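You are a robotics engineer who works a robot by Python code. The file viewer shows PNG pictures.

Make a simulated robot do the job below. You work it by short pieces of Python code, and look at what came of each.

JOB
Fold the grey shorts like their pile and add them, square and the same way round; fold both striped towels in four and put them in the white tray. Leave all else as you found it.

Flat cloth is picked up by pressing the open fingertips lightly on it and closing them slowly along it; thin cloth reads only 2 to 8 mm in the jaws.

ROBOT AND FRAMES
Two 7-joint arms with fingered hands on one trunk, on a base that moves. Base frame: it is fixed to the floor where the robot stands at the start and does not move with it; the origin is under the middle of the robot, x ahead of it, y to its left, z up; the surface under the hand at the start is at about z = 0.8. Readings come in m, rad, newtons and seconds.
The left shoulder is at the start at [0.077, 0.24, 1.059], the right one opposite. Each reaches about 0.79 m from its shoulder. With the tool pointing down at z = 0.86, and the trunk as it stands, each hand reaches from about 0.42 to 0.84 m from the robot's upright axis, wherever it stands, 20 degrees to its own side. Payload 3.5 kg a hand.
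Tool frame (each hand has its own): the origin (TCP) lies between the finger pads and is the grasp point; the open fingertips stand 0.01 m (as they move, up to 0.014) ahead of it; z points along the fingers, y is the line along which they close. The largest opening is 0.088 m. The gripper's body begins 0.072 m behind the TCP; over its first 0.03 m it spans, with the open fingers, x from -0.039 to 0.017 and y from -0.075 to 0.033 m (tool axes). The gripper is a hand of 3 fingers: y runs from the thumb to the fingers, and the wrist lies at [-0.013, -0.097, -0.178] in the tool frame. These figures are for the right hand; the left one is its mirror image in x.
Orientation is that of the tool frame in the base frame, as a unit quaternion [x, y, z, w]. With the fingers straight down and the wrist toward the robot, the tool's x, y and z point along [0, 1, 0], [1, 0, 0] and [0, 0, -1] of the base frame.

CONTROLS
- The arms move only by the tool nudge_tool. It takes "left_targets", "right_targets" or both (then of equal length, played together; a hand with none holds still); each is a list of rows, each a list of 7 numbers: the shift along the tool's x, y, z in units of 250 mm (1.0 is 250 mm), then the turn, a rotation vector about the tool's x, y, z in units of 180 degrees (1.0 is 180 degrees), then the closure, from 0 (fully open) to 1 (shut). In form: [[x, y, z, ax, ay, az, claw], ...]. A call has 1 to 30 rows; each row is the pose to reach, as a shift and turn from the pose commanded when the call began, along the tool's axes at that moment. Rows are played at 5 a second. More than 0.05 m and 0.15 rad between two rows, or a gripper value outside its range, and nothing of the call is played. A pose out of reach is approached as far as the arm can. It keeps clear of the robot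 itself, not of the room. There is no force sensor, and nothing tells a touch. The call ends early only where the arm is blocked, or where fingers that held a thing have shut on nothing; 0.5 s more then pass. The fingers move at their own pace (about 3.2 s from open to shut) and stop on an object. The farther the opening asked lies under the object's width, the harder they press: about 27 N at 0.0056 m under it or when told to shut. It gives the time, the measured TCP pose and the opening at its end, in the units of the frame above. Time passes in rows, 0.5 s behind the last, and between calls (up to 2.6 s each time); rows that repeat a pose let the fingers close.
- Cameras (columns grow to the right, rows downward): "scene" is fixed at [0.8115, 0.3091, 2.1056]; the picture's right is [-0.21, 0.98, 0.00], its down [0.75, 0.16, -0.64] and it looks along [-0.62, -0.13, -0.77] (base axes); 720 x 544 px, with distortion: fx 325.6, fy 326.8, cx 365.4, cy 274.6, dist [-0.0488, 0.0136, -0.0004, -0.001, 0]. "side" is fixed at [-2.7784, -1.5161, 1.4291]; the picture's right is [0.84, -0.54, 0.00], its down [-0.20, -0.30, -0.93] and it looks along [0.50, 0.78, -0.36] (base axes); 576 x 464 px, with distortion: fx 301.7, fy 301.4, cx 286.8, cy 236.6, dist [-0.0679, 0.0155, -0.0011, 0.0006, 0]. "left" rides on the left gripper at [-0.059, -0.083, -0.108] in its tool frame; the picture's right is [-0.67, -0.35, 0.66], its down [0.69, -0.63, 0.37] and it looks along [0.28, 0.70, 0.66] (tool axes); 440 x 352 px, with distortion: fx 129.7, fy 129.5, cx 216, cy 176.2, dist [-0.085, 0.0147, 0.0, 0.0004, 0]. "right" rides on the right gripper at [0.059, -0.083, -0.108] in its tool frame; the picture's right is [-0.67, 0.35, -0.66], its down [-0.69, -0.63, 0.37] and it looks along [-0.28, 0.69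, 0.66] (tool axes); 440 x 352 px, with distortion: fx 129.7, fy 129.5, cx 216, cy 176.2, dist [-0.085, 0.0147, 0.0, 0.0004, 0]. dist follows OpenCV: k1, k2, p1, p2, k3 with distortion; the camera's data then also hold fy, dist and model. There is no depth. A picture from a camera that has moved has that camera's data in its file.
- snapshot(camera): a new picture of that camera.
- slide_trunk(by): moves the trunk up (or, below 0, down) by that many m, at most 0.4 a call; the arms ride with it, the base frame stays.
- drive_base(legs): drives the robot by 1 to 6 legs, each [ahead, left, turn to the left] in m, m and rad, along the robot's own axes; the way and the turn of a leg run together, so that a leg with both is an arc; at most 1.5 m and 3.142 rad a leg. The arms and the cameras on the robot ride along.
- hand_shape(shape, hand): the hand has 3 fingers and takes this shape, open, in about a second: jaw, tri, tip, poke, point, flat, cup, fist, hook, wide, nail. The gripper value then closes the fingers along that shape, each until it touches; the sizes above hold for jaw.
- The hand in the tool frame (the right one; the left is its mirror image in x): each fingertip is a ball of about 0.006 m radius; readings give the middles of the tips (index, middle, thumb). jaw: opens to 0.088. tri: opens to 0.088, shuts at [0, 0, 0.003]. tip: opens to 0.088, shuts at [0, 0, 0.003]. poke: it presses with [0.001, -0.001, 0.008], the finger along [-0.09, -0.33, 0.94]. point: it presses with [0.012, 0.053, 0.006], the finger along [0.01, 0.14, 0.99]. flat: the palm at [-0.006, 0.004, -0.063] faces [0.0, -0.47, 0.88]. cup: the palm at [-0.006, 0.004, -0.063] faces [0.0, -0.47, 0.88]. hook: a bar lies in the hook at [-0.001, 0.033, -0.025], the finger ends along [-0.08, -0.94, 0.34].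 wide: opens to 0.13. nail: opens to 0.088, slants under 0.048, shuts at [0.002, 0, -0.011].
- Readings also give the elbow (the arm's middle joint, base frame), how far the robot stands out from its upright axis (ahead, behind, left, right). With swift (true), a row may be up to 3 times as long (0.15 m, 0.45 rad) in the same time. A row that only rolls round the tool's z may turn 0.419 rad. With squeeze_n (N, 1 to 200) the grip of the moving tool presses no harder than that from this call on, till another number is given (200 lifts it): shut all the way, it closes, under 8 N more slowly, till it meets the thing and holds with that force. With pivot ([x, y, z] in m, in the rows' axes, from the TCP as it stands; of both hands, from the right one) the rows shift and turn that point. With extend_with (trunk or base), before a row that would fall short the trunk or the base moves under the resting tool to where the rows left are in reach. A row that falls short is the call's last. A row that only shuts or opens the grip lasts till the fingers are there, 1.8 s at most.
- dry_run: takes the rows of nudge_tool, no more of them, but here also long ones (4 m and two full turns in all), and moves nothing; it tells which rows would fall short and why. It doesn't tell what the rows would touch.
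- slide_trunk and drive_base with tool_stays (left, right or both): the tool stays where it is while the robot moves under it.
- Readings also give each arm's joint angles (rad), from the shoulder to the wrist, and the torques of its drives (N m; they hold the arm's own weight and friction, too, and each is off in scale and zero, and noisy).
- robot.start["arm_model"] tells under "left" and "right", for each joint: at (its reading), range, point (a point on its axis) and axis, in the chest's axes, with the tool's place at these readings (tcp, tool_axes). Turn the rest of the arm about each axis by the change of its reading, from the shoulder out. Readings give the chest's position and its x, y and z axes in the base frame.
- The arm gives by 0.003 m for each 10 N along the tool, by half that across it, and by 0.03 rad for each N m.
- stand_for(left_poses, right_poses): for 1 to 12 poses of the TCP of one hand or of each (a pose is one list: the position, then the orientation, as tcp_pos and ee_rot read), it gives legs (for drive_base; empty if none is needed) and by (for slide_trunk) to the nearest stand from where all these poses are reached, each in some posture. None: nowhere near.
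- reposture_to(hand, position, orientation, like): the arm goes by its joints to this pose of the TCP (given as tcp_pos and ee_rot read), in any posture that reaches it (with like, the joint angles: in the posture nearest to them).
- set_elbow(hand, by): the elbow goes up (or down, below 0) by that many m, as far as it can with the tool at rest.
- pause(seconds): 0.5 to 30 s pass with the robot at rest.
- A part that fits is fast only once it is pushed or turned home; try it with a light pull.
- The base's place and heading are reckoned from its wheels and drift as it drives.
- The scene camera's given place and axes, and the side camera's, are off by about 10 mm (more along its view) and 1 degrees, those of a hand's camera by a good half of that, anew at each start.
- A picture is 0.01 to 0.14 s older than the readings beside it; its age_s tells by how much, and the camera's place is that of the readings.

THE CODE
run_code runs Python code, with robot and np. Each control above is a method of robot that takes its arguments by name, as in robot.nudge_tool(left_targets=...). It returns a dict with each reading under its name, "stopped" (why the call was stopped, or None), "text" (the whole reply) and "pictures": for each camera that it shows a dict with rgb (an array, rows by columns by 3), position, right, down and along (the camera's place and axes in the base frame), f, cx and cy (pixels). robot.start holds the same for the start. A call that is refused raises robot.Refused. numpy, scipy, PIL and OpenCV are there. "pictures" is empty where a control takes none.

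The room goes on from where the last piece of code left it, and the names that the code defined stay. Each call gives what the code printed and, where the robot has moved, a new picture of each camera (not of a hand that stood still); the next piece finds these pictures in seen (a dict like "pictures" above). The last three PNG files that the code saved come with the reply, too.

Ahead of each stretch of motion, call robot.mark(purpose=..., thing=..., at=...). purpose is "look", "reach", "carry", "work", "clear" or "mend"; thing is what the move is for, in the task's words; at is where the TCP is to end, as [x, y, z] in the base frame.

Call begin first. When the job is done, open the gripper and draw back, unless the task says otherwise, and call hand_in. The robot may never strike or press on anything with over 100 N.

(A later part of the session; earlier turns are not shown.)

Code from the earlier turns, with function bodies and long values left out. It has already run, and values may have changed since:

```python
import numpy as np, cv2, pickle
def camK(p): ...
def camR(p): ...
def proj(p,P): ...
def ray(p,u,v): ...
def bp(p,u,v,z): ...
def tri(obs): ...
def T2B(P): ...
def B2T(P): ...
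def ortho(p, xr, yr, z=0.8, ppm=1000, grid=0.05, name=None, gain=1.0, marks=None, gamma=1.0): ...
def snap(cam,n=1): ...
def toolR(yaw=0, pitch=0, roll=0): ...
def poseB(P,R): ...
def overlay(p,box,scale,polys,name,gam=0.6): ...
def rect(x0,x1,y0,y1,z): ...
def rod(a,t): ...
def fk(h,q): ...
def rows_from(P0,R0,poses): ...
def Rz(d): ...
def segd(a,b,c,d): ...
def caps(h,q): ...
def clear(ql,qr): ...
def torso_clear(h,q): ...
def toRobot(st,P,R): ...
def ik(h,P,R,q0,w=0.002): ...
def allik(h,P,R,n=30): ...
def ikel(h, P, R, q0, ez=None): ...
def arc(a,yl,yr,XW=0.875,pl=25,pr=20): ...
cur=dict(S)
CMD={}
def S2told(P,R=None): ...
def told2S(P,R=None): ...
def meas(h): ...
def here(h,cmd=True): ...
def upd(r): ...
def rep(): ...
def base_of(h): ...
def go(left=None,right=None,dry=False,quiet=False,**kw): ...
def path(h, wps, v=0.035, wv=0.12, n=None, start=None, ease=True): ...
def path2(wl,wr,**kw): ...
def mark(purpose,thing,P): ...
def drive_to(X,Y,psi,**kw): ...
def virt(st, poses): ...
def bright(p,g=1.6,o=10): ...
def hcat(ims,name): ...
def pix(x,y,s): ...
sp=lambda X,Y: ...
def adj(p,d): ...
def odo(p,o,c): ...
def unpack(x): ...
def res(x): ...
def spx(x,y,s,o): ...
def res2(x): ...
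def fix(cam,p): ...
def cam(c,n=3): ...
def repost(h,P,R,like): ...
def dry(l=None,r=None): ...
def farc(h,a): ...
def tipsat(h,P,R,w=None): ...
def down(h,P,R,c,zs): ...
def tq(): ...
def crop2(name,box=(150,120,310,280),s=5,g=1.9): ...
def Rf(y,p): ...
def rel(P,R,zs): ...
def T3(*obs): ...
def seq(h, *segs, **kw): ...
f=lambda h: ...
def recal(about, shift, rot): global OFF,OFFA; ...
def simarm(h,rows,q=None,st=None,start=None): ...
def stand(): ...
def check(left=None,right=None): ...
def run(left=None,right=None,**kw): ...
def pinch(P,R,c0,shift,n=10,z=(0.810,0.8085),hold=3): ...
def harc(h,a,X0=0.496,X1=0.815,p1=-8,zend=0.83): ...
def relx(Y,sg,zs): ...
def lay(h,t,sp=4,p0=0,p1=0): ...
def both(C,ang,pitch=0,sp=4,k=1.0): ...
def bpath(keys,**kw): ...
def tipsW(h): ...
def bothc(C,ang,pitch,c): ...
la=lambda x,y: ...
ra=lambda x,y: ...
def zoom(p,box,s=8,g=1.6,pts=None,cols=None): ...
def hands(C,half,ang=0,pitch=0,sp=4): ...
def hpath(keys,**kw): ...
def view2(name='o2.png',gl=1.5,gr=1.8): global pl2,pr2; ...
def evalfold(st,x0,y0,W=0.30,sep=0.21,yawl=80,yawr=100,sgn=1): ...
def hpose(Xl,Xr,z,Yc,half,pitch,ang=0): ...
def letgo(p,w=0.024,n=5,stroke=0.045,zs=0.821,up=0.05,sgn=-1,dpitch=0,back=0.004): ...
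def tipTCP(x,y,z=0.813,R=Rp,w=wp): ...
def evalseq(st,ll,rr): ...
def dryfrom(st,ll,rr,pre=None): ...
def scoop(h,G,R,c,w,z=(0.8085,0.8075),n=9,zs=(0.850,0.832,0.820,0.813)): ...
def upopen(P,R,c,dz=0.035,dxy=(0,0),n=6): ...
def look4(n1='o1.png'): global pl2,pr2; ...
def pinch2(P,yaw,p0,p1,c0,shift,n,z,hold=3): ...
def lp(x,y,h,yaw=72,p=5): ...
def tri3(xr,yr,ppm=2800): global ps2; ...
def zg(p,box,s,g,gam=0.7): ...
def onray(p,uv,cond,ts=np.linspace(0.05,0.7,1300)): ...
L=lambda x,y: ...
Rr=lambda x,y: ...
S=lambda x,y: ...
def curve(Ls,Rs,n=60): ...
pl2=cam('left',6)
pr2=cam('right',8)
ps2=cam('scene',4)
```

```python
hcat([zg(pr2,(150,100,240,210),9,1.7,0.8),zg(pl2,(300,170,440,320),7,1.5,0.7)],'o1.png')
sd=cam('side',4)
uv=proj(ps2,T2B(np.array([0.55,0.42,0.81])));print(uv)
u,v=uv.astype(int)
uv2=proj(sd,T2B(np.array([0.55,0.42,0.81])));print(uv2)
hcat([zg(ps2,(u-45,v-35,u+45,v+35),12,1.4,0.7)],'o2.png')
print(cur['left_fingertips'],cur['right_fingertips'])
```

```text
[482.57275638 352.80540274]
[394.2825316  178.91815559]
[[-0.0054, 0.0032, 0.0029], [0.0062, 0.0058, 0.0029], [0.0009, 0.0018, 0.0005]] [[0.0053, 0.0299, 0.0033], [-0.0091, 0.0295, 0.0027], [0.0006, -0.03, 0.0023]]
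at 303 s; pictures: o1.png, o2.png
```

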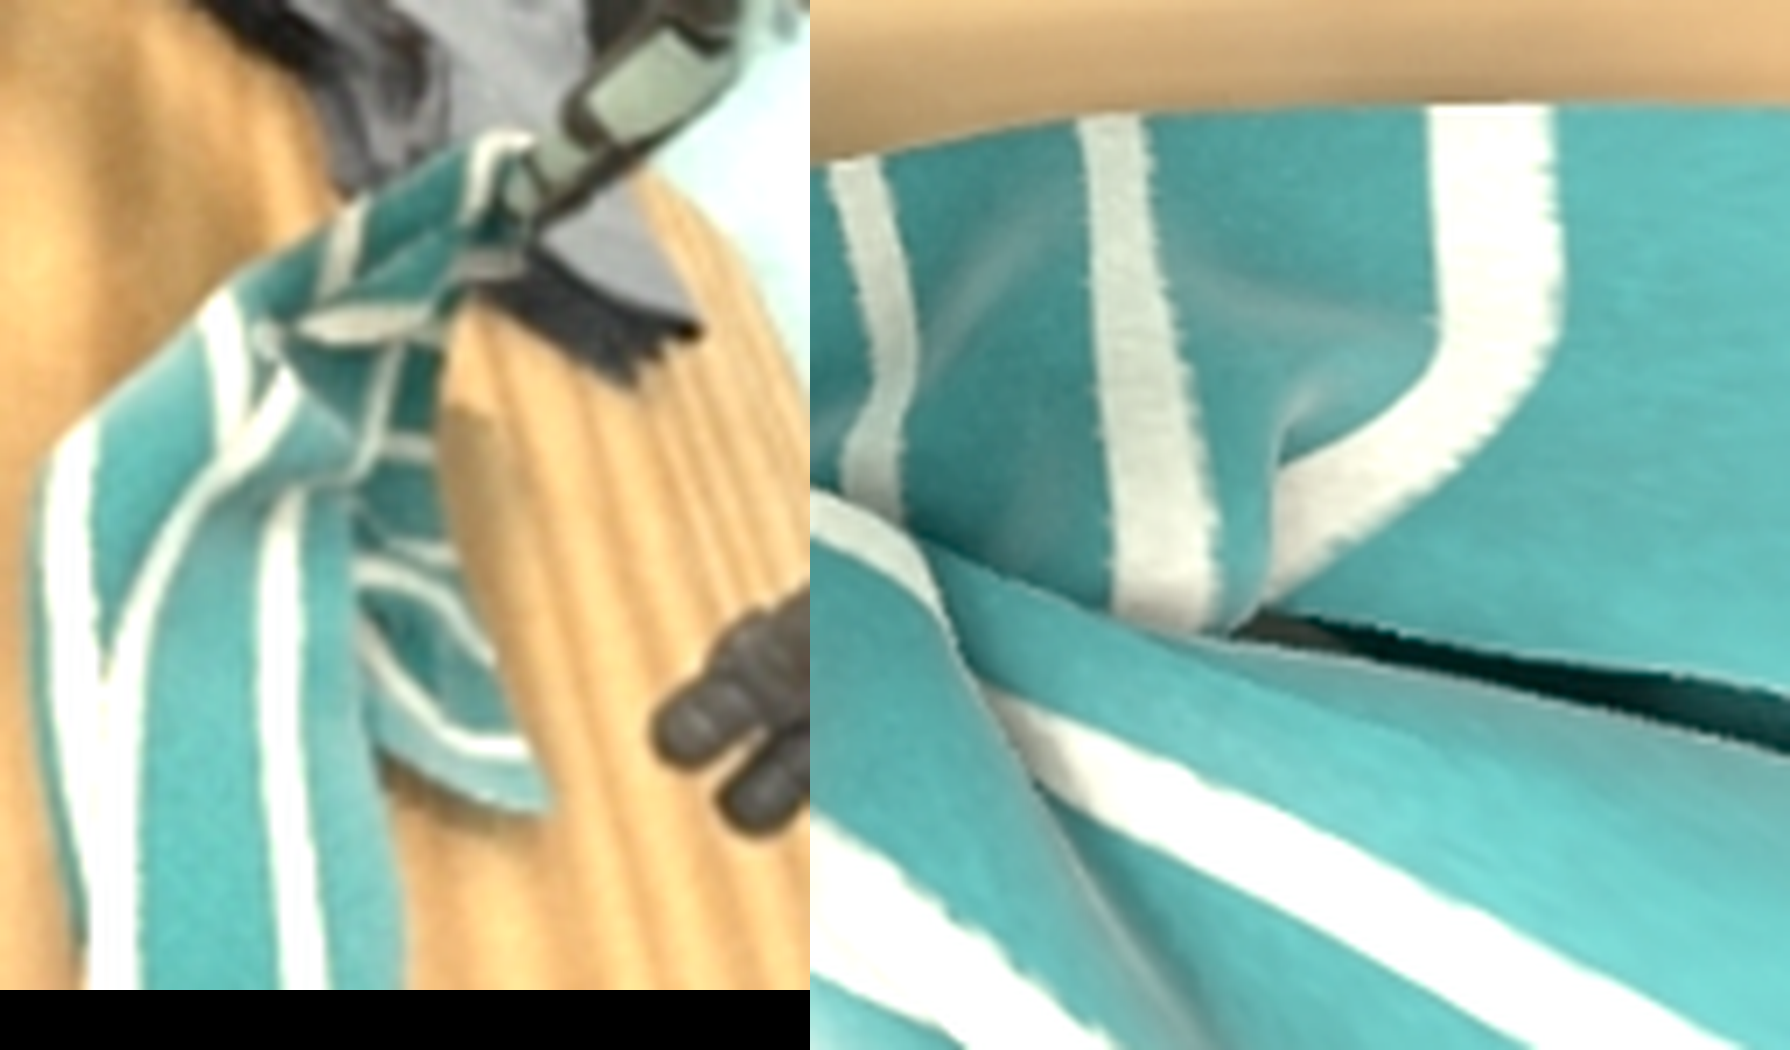

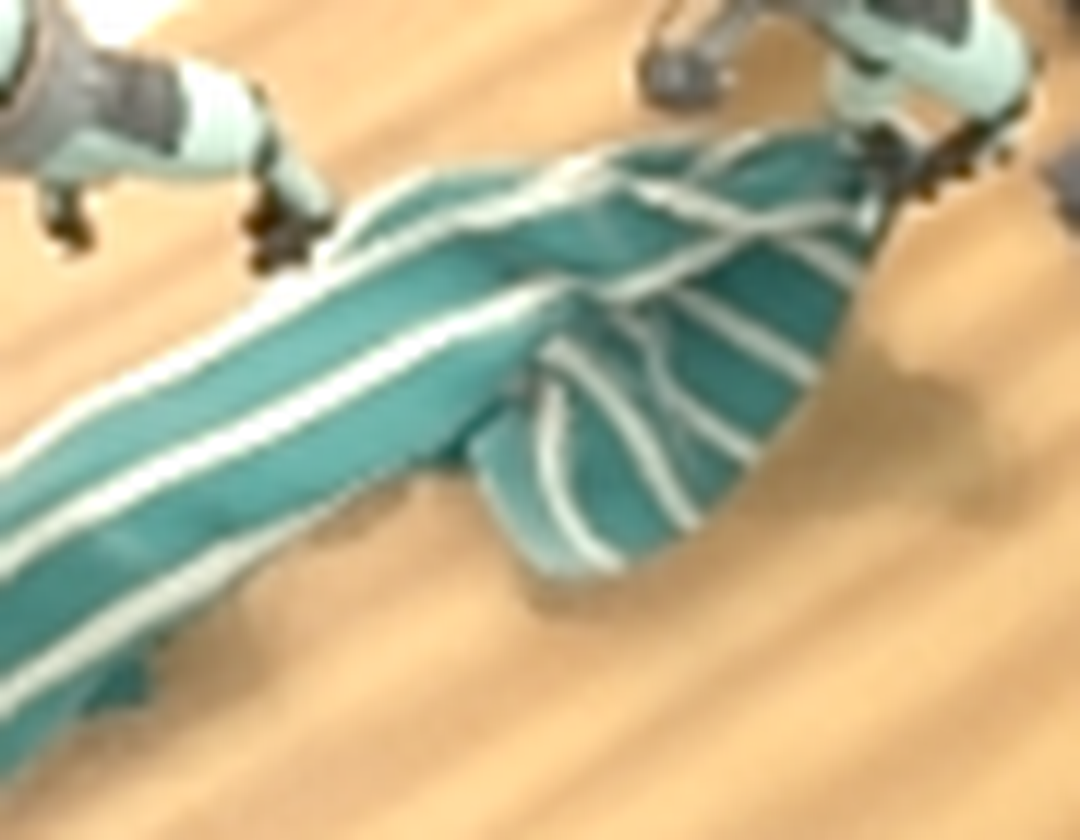

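```python
PL,RL=here('left')
wl=[(np.array([0.56,0.546,0.895]),toolR(-4,6),1)]
wr=[(np.array([0.555,0.365,0.872]),toolR(84,5),0.45)]
pp=path2(wl,wr)
if check(**pp):
    mark('reach','teal towel, plain corner',wr[0][0])
    go(**pp)
    view2()
    ps2=cam('scene',4)
    hcat([ortho(bright(p,g),(0.49,0.63),(0.33,0.50),z=0.812,ppm=3400,grid=0.01) for p,g in((pl2,1.5),(pr2,1.7),(ps2,1.3))],'o1.png')
```

```text
every row is in reach | left n8 elbow z>=1.13 Y 0.69..0.73 j4<=1.95 err 0.000 | right n8 elbow z>=1.05 Y -0.09..0.03 j4<=2.04 err 0.000
t 305.3 stopped None stand [-0.04   0.249 -0.036] chest z 1.0652
left [0.5603 0.5455 0.8953] w 0.0 cmd-meas [-0.3  0.5 -0.3] rot 0.006 yaw -4 z [ 0.11 -0.01 -0.99] q [ 1.7   1.5  -1.54  1.92  1.31 -0.93  1.28] elbow [0.22 0.73 1.13]
right [0.555  0.3649 0.8717] w 0.0474 cmd-meas [-0.   0.1  0.3] rot 0.002 yaw 84 z [ 0.01  0.09 -1.  ] q [ 1.78  0.4  -1.35  1.01  2.29 -1.01 -0.39] elbow [0.37 0.03 1.06]
at 305 s; pictures: scene, right, left, side, o2.png, o1.png
```

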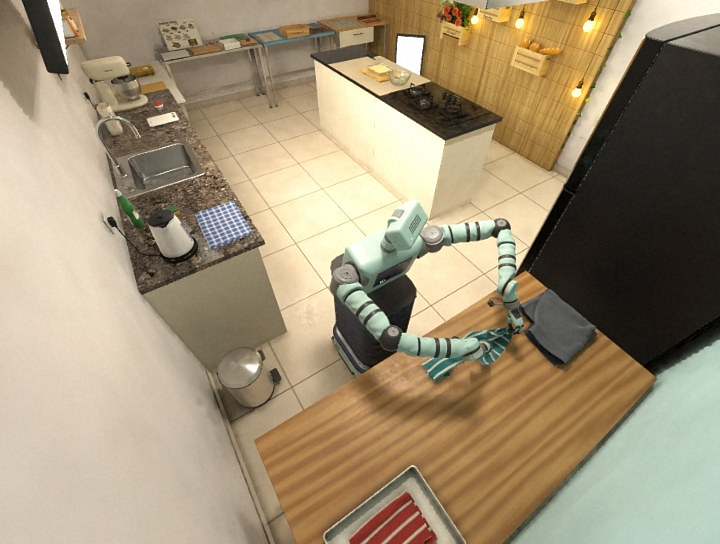

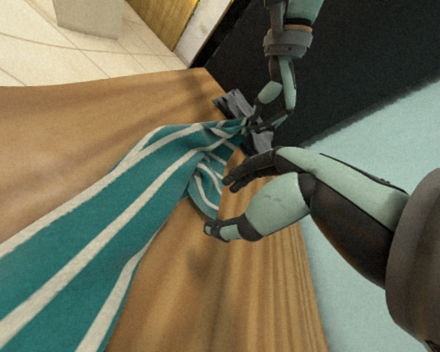

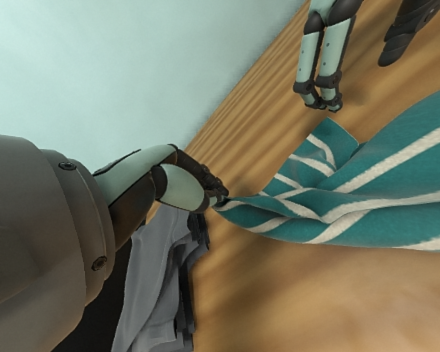

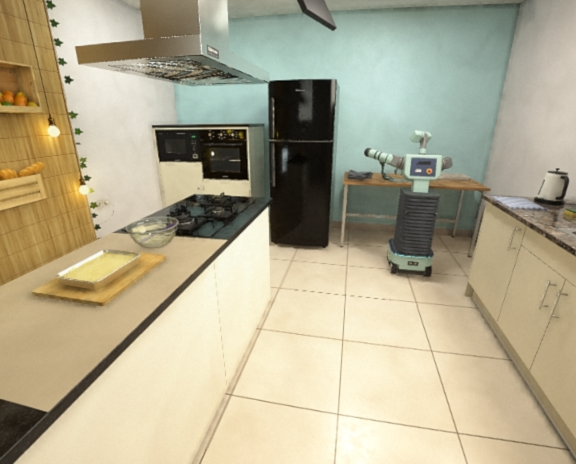

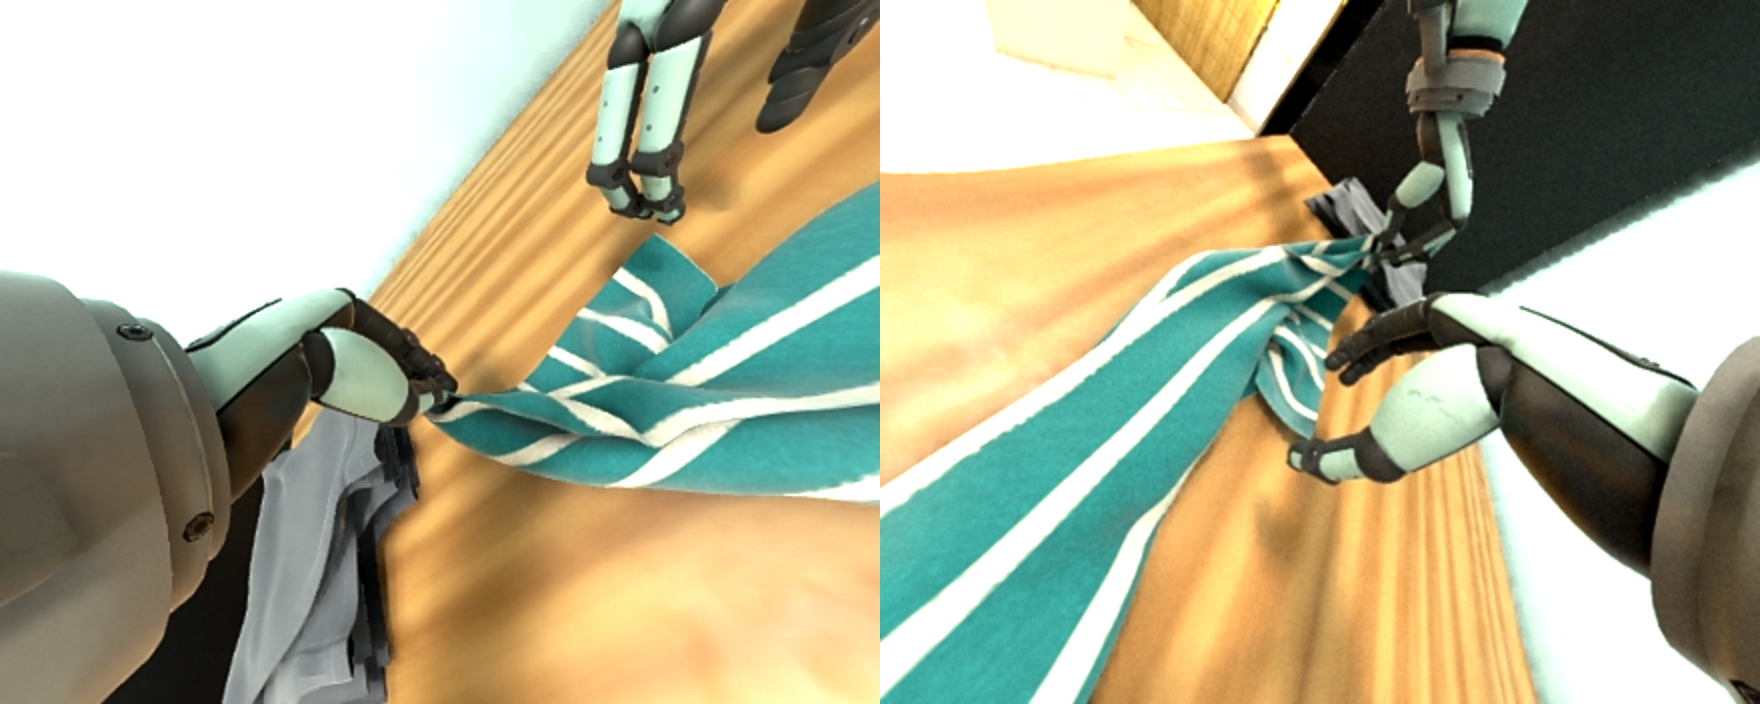

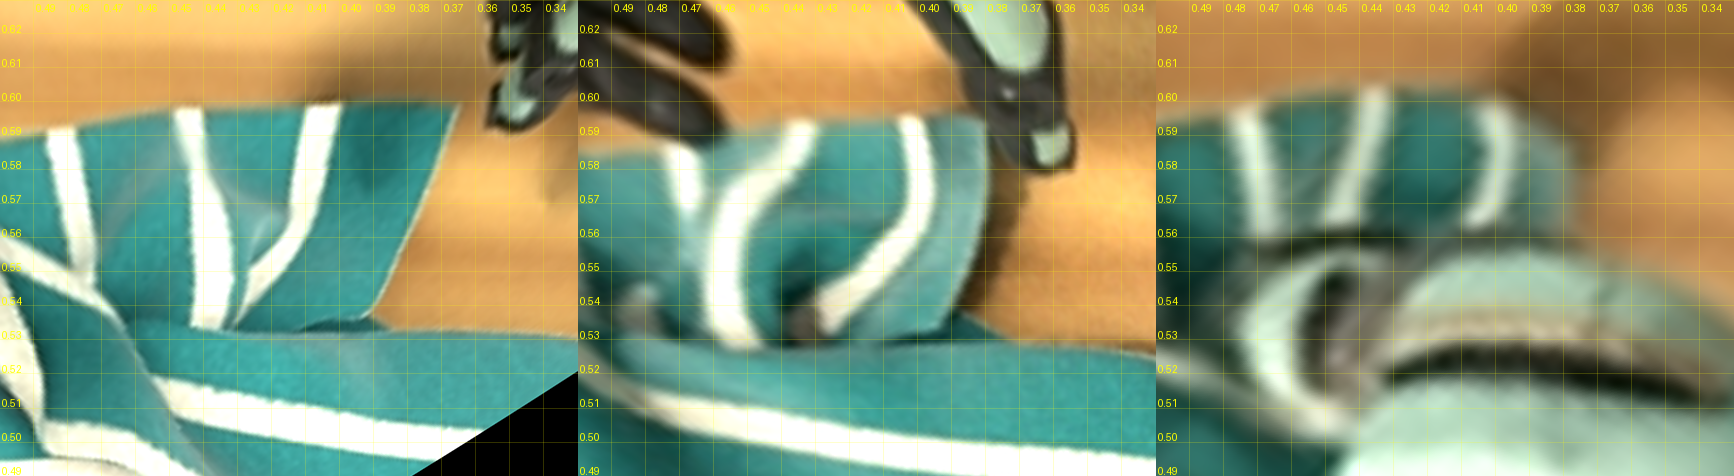

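```python
bl=(270,100,380,200);br=(175,150,240,230)
hcat([zg(pl2,bl,9,1.5,0.8),zg(pr2,br,12,1.8,0.75)],'o1.png')
```

```text
at 305 s; pictures: o1.png
```

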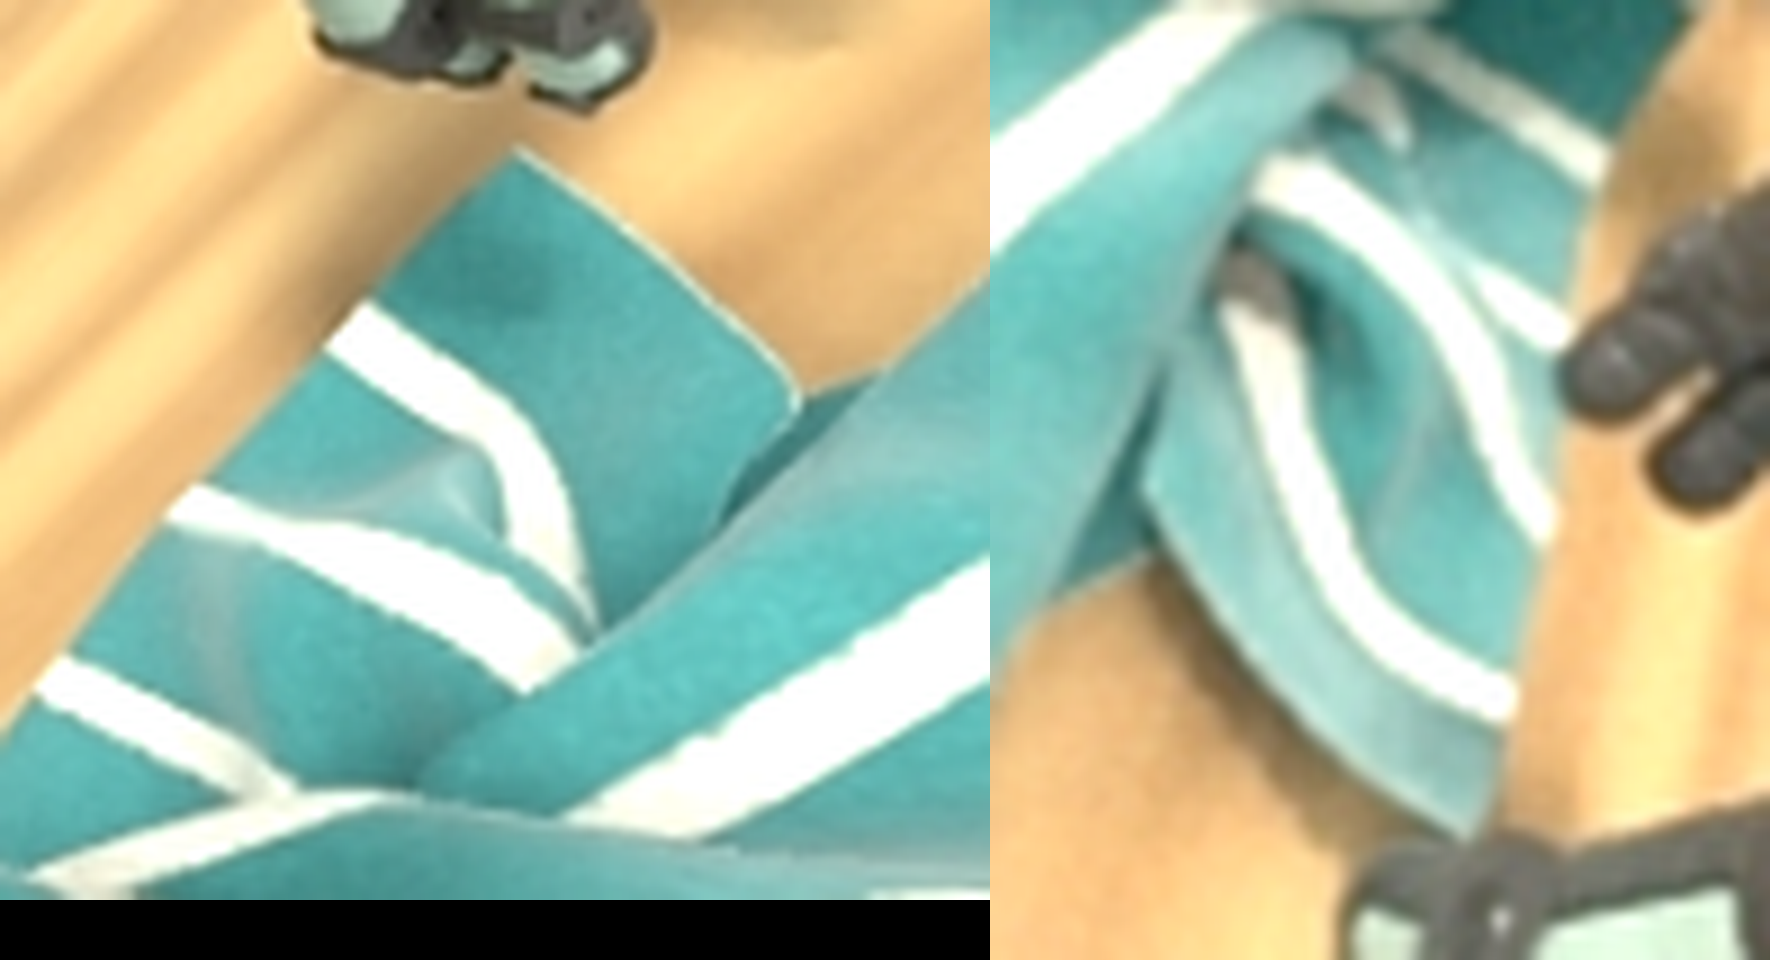

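```python
ol=np.array(bl[:2]);orr=np.array(br[:2])
pairs={'corner':((517,148),(1478-990,840)),'s6':((348,322),(1513-990,703)),'s5':((183,500),(1550-990,525)),'s4':((47,672),(1567-990,335)),'curl':((800,405),(1142-990,490))}
for k,(a,b) in pairs.items():
    print(k,T3((pl2,spx(*a,9,ol)),(pr2,spx(*b,12,orr))))
print(B2T(pl2['position']),B2T(pr2['position']))
```

```text
corner (array([0.5885, 0.3742, 0.8236]), [array([0.8, 0.5]), array([0.8, 0.2])])
s6 (array([0.5978, 0.4039, 0.8111]), [array([0.7, 0.6]), array([0.8, 0.2])])
s5 (array([0.6011, 0.4425, 0.8045]), [array([0.8, 0.6]), array([0.8, 0.2])])
s4 (array([0.5945, 0.4817, 0.8048]), [array([1. , 0.9]), array([1. , 0.3])])
curl (array([0.5348, 0.3936, 0.813 ]), [array([1.4, 0.7]), array([1. , 0.4])])
[0.46226945 0.4976678  0.99447831] [0.48369792 0.28386543 0.96213186]
at 305 s; pictures: none, as the robot has not moved
```

```python
Rg=toolR(-12,3.5)
Pg=np.array([0.593,0.387,0.842])
wr=[(np.array([0.58,0.375,0.868]),toolR(25,4),0.48),(Pg,Rg,0.5)]
rr=path('right',wr,wv=0.135)
if check(None,rr):
    mark('reach','teal towel, plain corner',[0.593,0.387,0.81])
    go(right=rr)
    view2()
    hcat([ortho(bright(p,g),(0.52,0.65),(0.34,0.46),z=0.815,ppm=5000,grid=0.01,marks=list(tipsat('right',Pg,Rg)[:,:2])) for p,g in((pl2,1.5),(pr2,1.7))],'o1.png')
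```

```text
every row is in reach | right n15 elbow z>=1.07 Y 0.03..0.18 j4<=1.24 err 0.000
t 310.2 stopped None stand [-0.04   0.25  -0.036] chest z 1.0651
left [0.5602 0.5465 0.8953] w 0.0 cmd-meas [-0.2 -0.5 -0.3] rot 0.007 yaw -4 z [ 0.11 -0.01 -0.99] q [ 1.7   1.5  -1.54  1.92  1.31 -0.93  1.28] elbow [0.22 0.73 1.13]
right [0.5936 0.3871 0.842 ] w 0.045 cmd-meas [-0.6 -0.1 -0. ] rot 0.002 yaw -12 z [ 0.06 -0.01 -1.  ] q [ 1.96  0.   -1.66  0.76  1.57 -1.45  1.96] elbow [0.33 0.16 1.08]
at 310 s; pictures: scene, right, side, o2.png, o1.png
```

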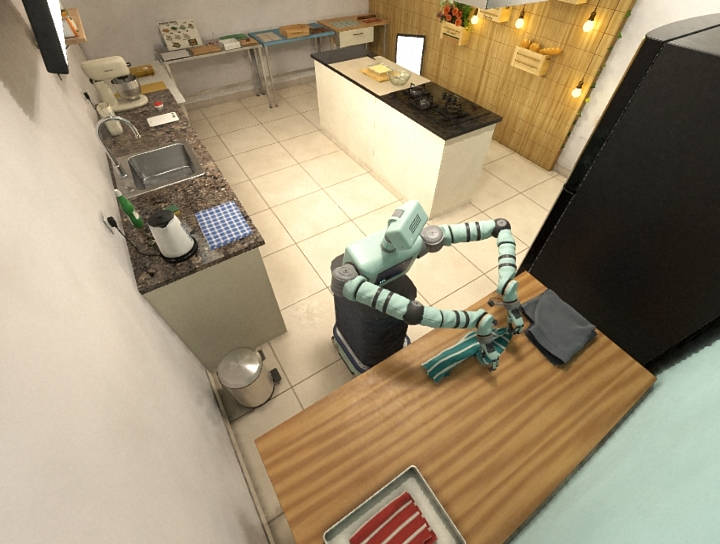

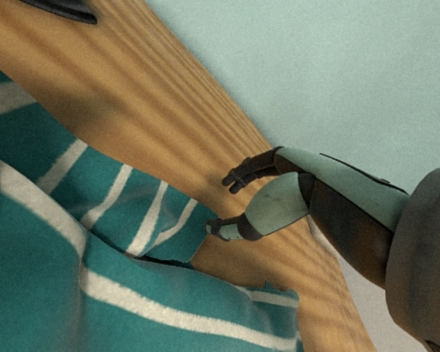

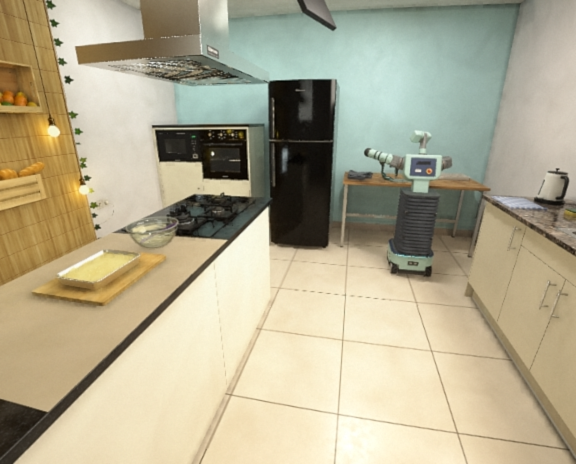

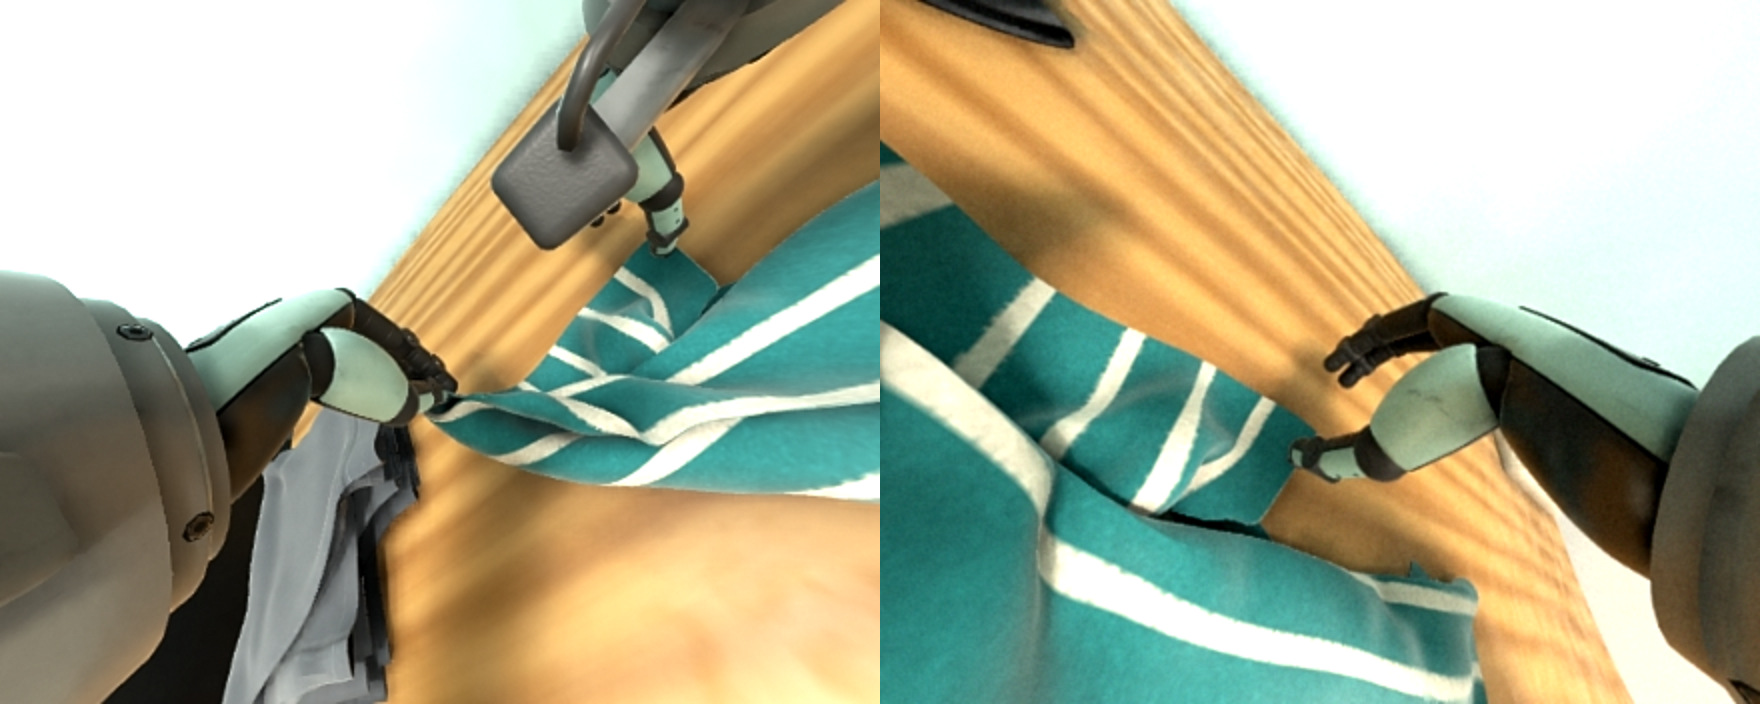

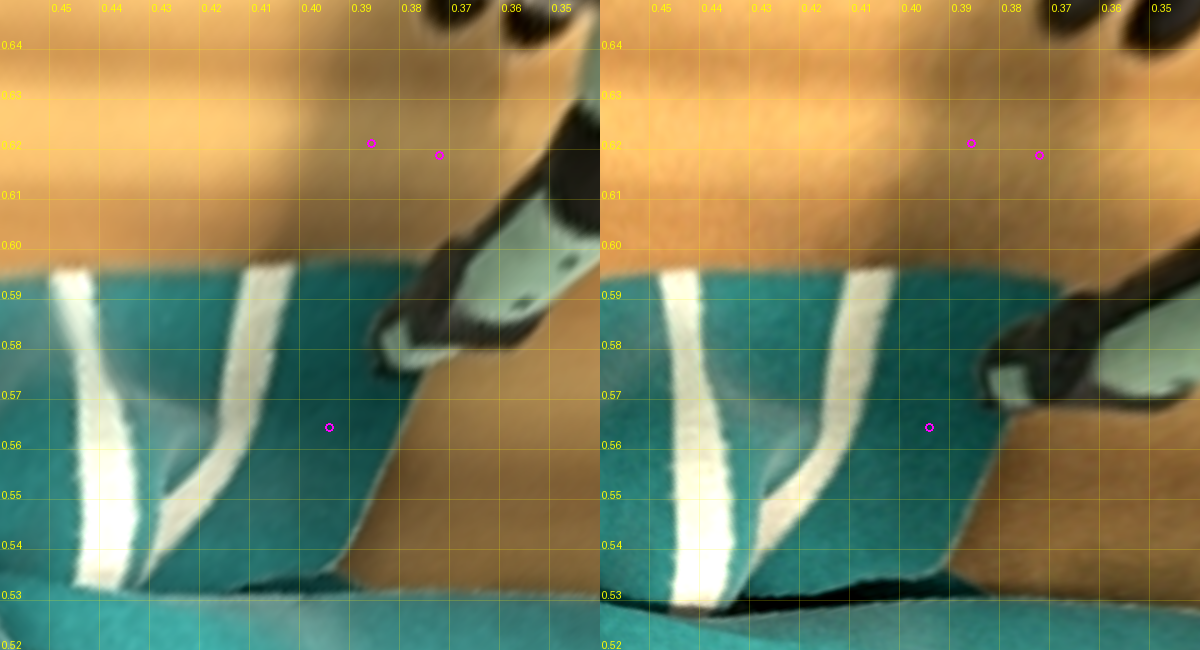

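```python
P0=np.array([0.594,0.3875,0.81])
rr=down('right',P0,Rg,0.5,[0.830,0.820,0.8135,0.8105])+pinch2(P0,-12,3.5,3.5,0.5,-0.016,10,(0.8095,0.809))
if check(None,rr):
    mark('reach','teal towel, plain corner',rr[-1][0])
    go(right=rr)
    print(cur['right_fingertips'])
    view2()
    hcat([zg(pl2,(280,80,380,180),9,1.6,0.8),zg(pr2,(165,165,255,255),10,2.0,0.75)],'o1.png')
```

```text
every row is in reach | right n17 elbow z>=1.05 Y 0.16..0.17 j4<=0.80 err 0.000
t 314.0 stopped None stand [-0.04   0.25  -0.036] chest z 1.0651
left [0.5602 0.5464 0.8951] w 0.0 cmd-meas [-0.2 -0.4 -0.1] rot 0.007 yaw -4 z [ 0.11 -0.01 -0.99] q [ 1.7   1.5  -1.54  1.92  1.31 -0.93  1.28] elbow [0.22 0.73 1.13]
right [0.5787 0.3914 0.81  ] w 0.0 cmd-meas [-0.4 -0.6 -1. ] rot 0.002 yaw -12 z [ 0.06 -0.01 -1.  ] q [ 1.92 -0.02 -1.68  0.8   1.52 -1.44  2.04] elbow [0.33 0.16 1.06]
[[0.0053, -0.0007, 0.0018], [-0.0091, -0.0009, 0.0028], [-0.0022, 0.0003, 0.0025]]
at 314 s; pictures: scene, right, side, o2.png, o1.png
```

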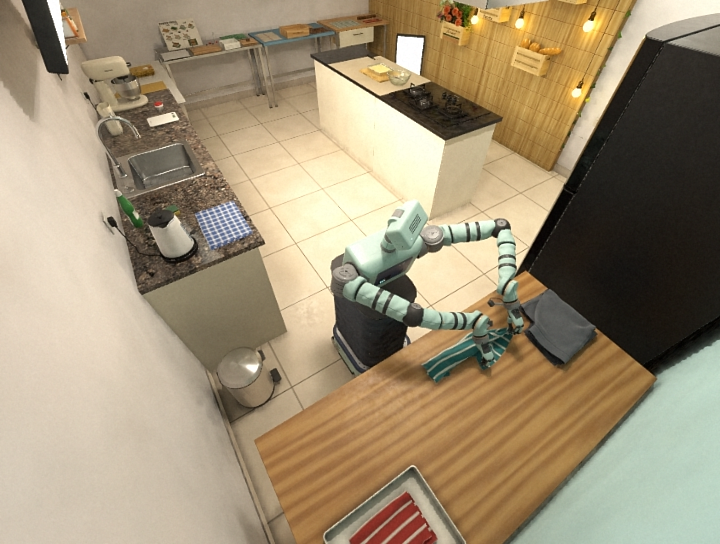

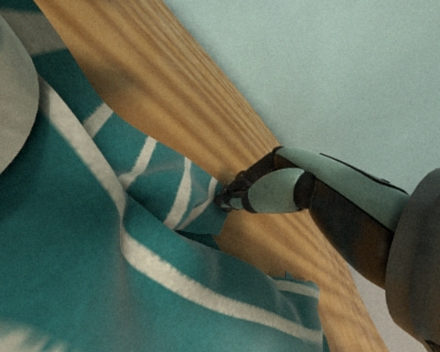

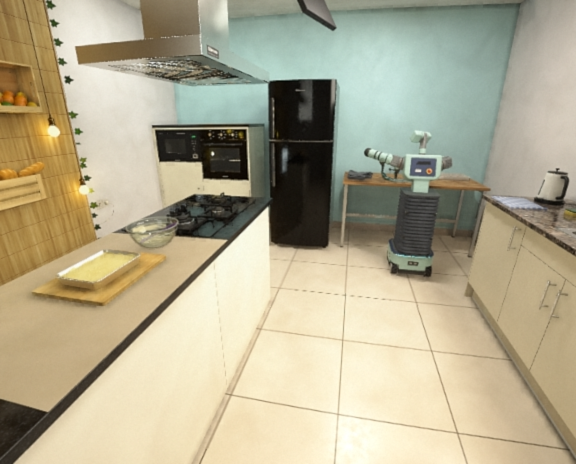

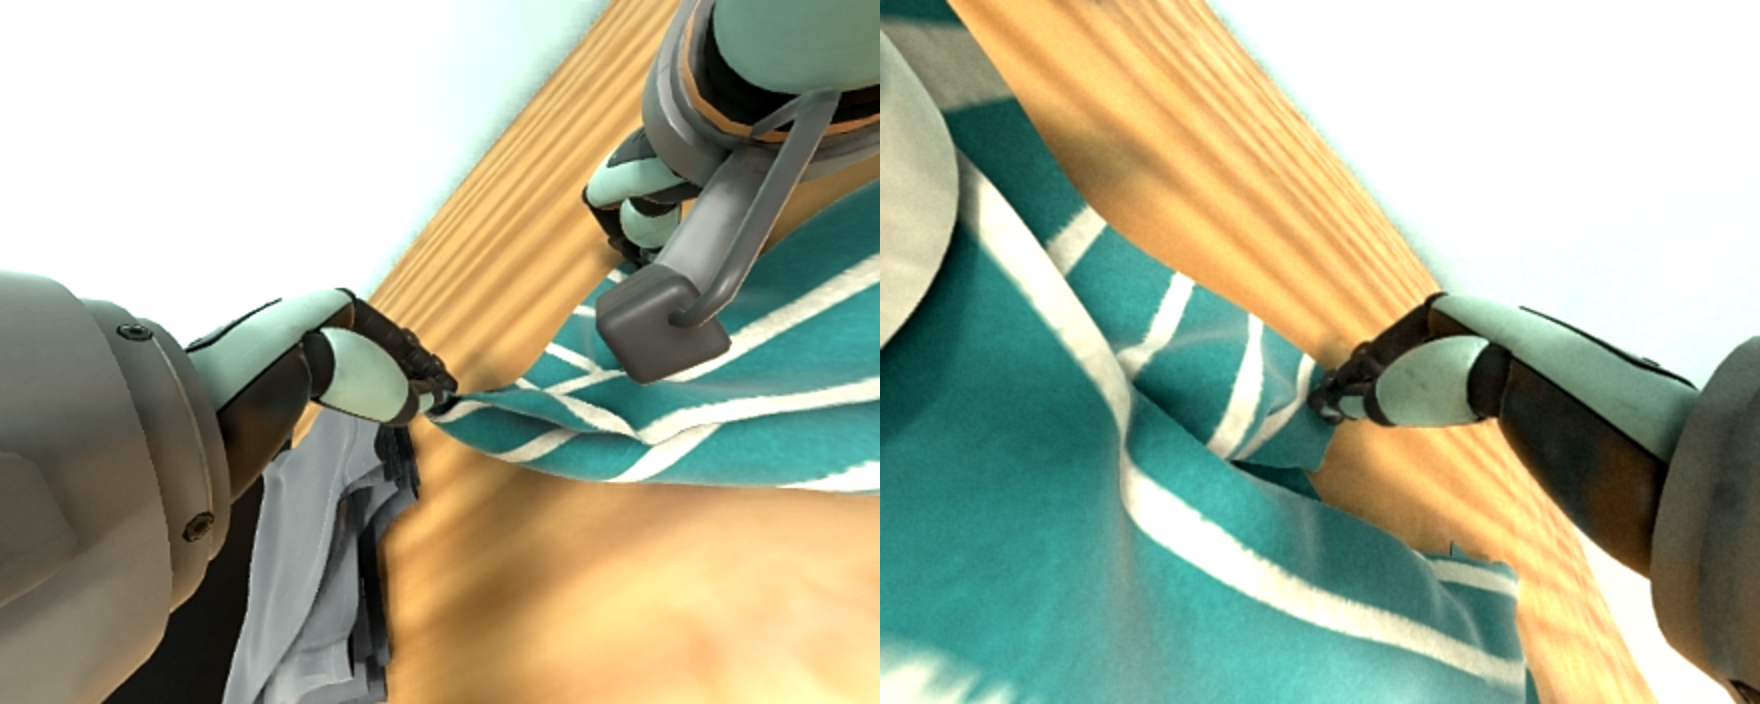

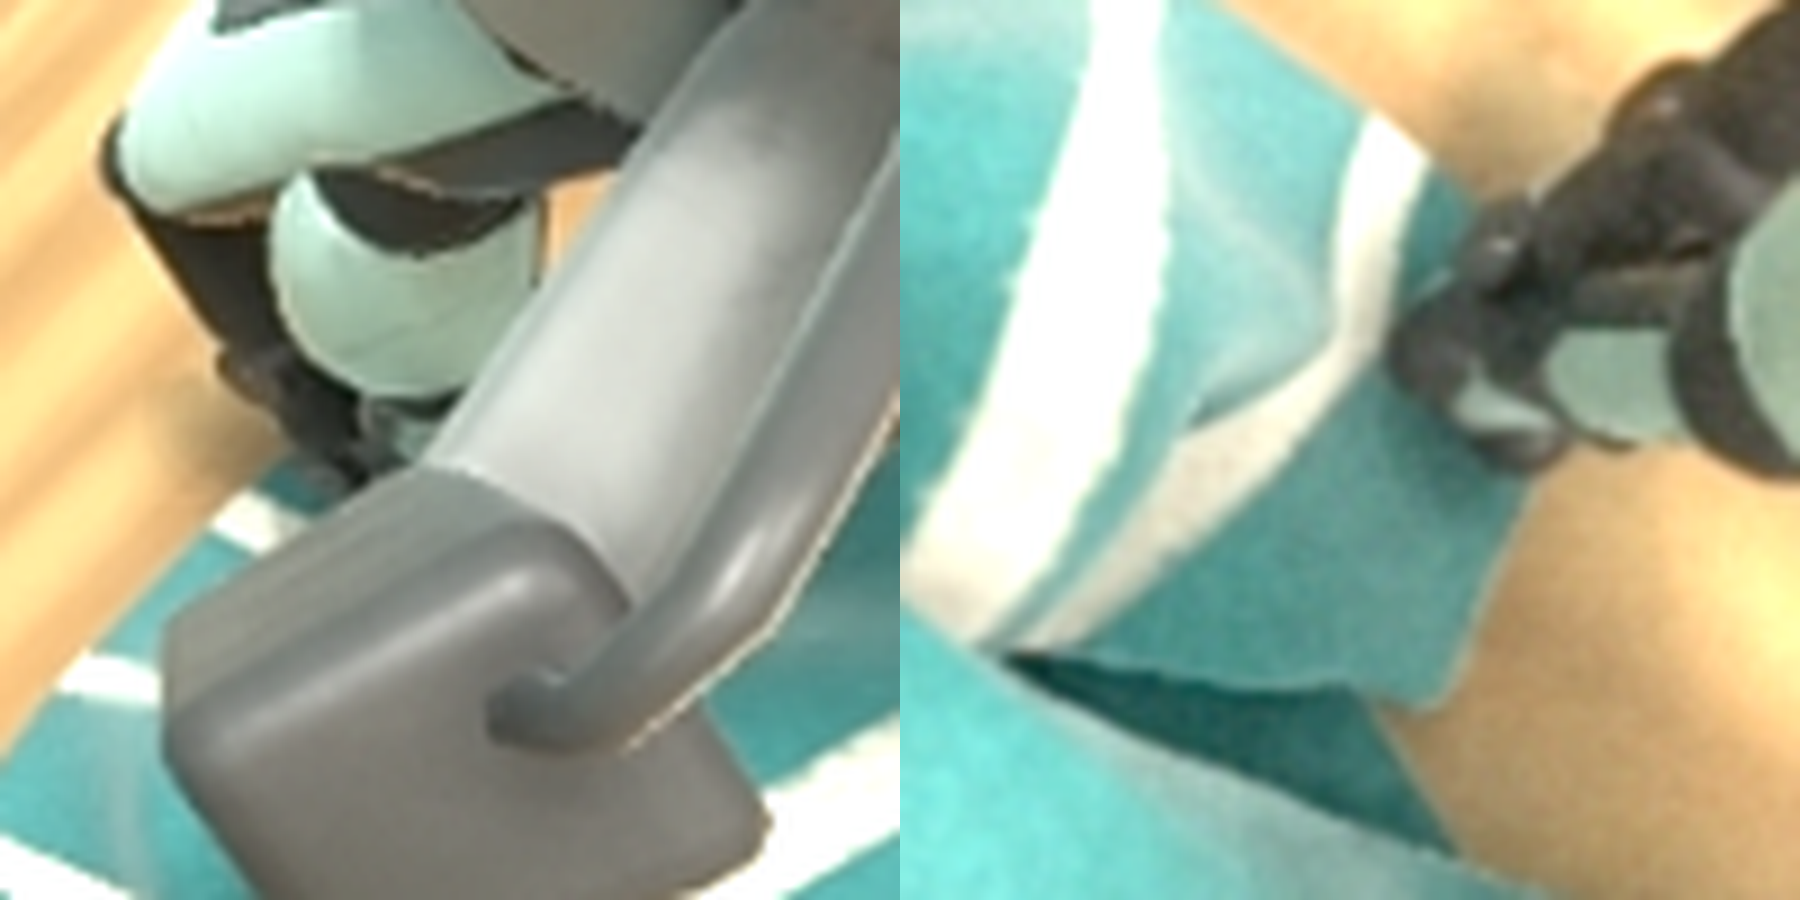

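```python
ps2=cam('scene',6)
P,R=here('right',False)
hcat([ortho(bright(pr2,1.9),(0.52,0.63),(0.35,0.46),z=0.805,ppm=6000,grid=0.01,marks=list(tipsat('right',P,R)[:,:2])),ortho(bright(ps2,1.5),(0.50,0.65),(0.33,0.48),z=0.805,ppm=4400,grid=0.01)],'o1.png')
print(tipsat('right',P,R))
```

```text
[[0.57926165 0.39670281 0.80815932]
 [0.5761123  0.38265057 0.8071513 ]
 [0.57870982 0.3891509  0.80752366]]
at 314 s; pictures: o1.png
```

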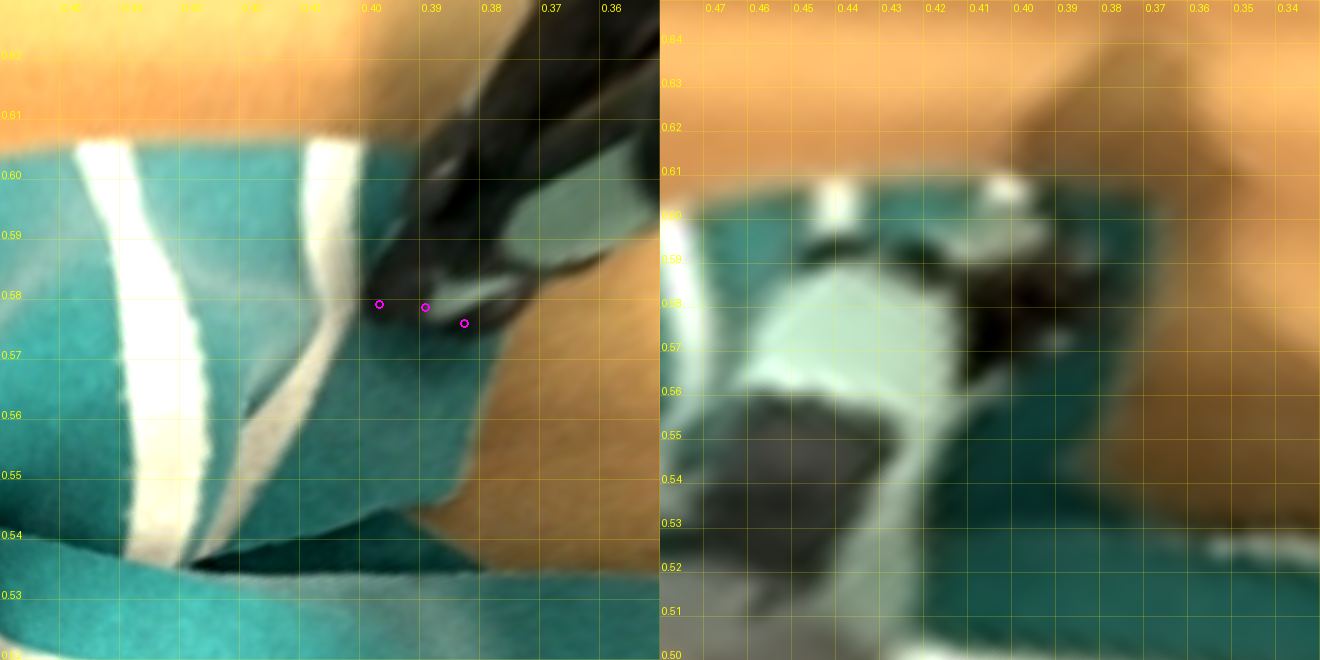

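```python
P,R=here('right')
Pn=np.array([0.590,0.386,0.838]);Rn=toolR(-12,-10)
rr=path('right',[(P+[0.001,0,0.014],toolR(-12,0),0.85),(Pn,Rn,0.5)],n=8)
test=[(np.array([0.583,0.384,0.814]),toolR(-12,-12),0.5),(np.array([0.60,0.384,0.814]),toolR(-12,-12),0.5)]
print(dry(None,rr+test))
if check(None,rr):
    mark('mend','teal towel, plain corner',Pn)
    go(right=rr)
    view2()
    hcat([ortho(bright(p,g),(0.52,0.65),(0.34,0.46),z=0.815,ppm=5000,grid=0.01,marks=list(tipsat('right',Pn,Rn)[:,:2])) for p,g in((pl2,1.5),(pr2,1.7))],'o1.png')
```

```text
right hand would fall short: row 8, 9, 10 (row 8: the arm would meet the robot's body; short by 0.004 m and 0.052 rad
right hand would fall short: row 8 (row 8: the arm would meet the robot's body; short by 0.004 m and 0.052 rad | right n8 elbow z>=1.05 Y 0.16..0.19 j4<=0.79 err 0.000
at 314 s; pictures: scene, side
```

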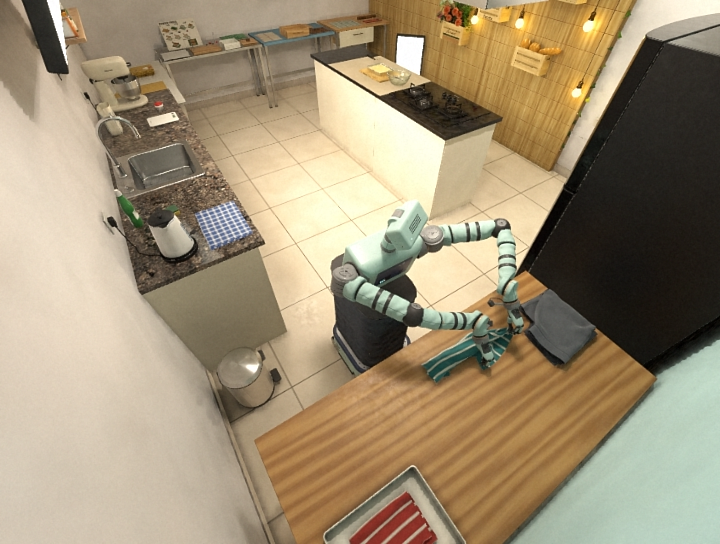

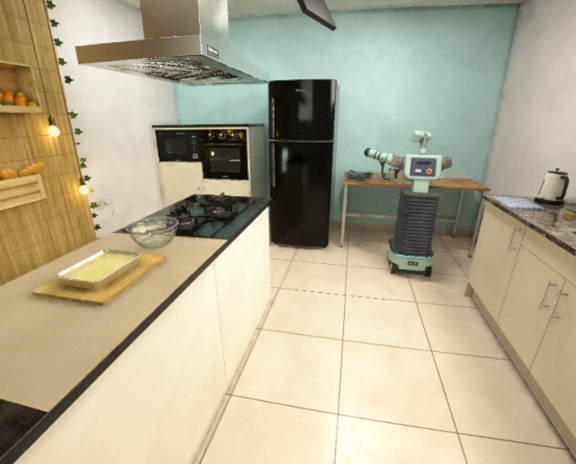

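```python
for yaw,p,ro in [(-12,-4,0),(-12,-8,5),(0,-10,0),(0,-12,5),(10,-15,0),(-12,-12,10)]:
    Rn=toolR(yaw,p,ro)
    rr=path('right',[(P+[0.001,0,0.014],toolR(-12,0),0.85),(Pn,Rn,0.5)],n=8)
    test=[(np.array([0.583,0.384,0.814]),Rn,0.5),(np.array([0.60,0.384,0.814]),Rn,0.5)]
    print(yaw,p,ro,dry(None,rr+test))
```

```text
-12 -4 0 right hand would fall short: row 10 (row 10: the arm would meet the robot's body; short by 0.005 m and 0.0 rad
-12 -8 5 every row is in reach
0 -10 0 right hand would fall short: row 10 (row 10: the arm is stretched; short by 0.006 m and 0.0 rad
0 -12 5 every row is in reach
10 -15 0 right hand would fall short: row 8, 10 (row 8: the arm is stretched; short by 0.002 m and 0.07 rad
-12 -12 10 every row is in reach
at 314 s; pictures: scene, side
```

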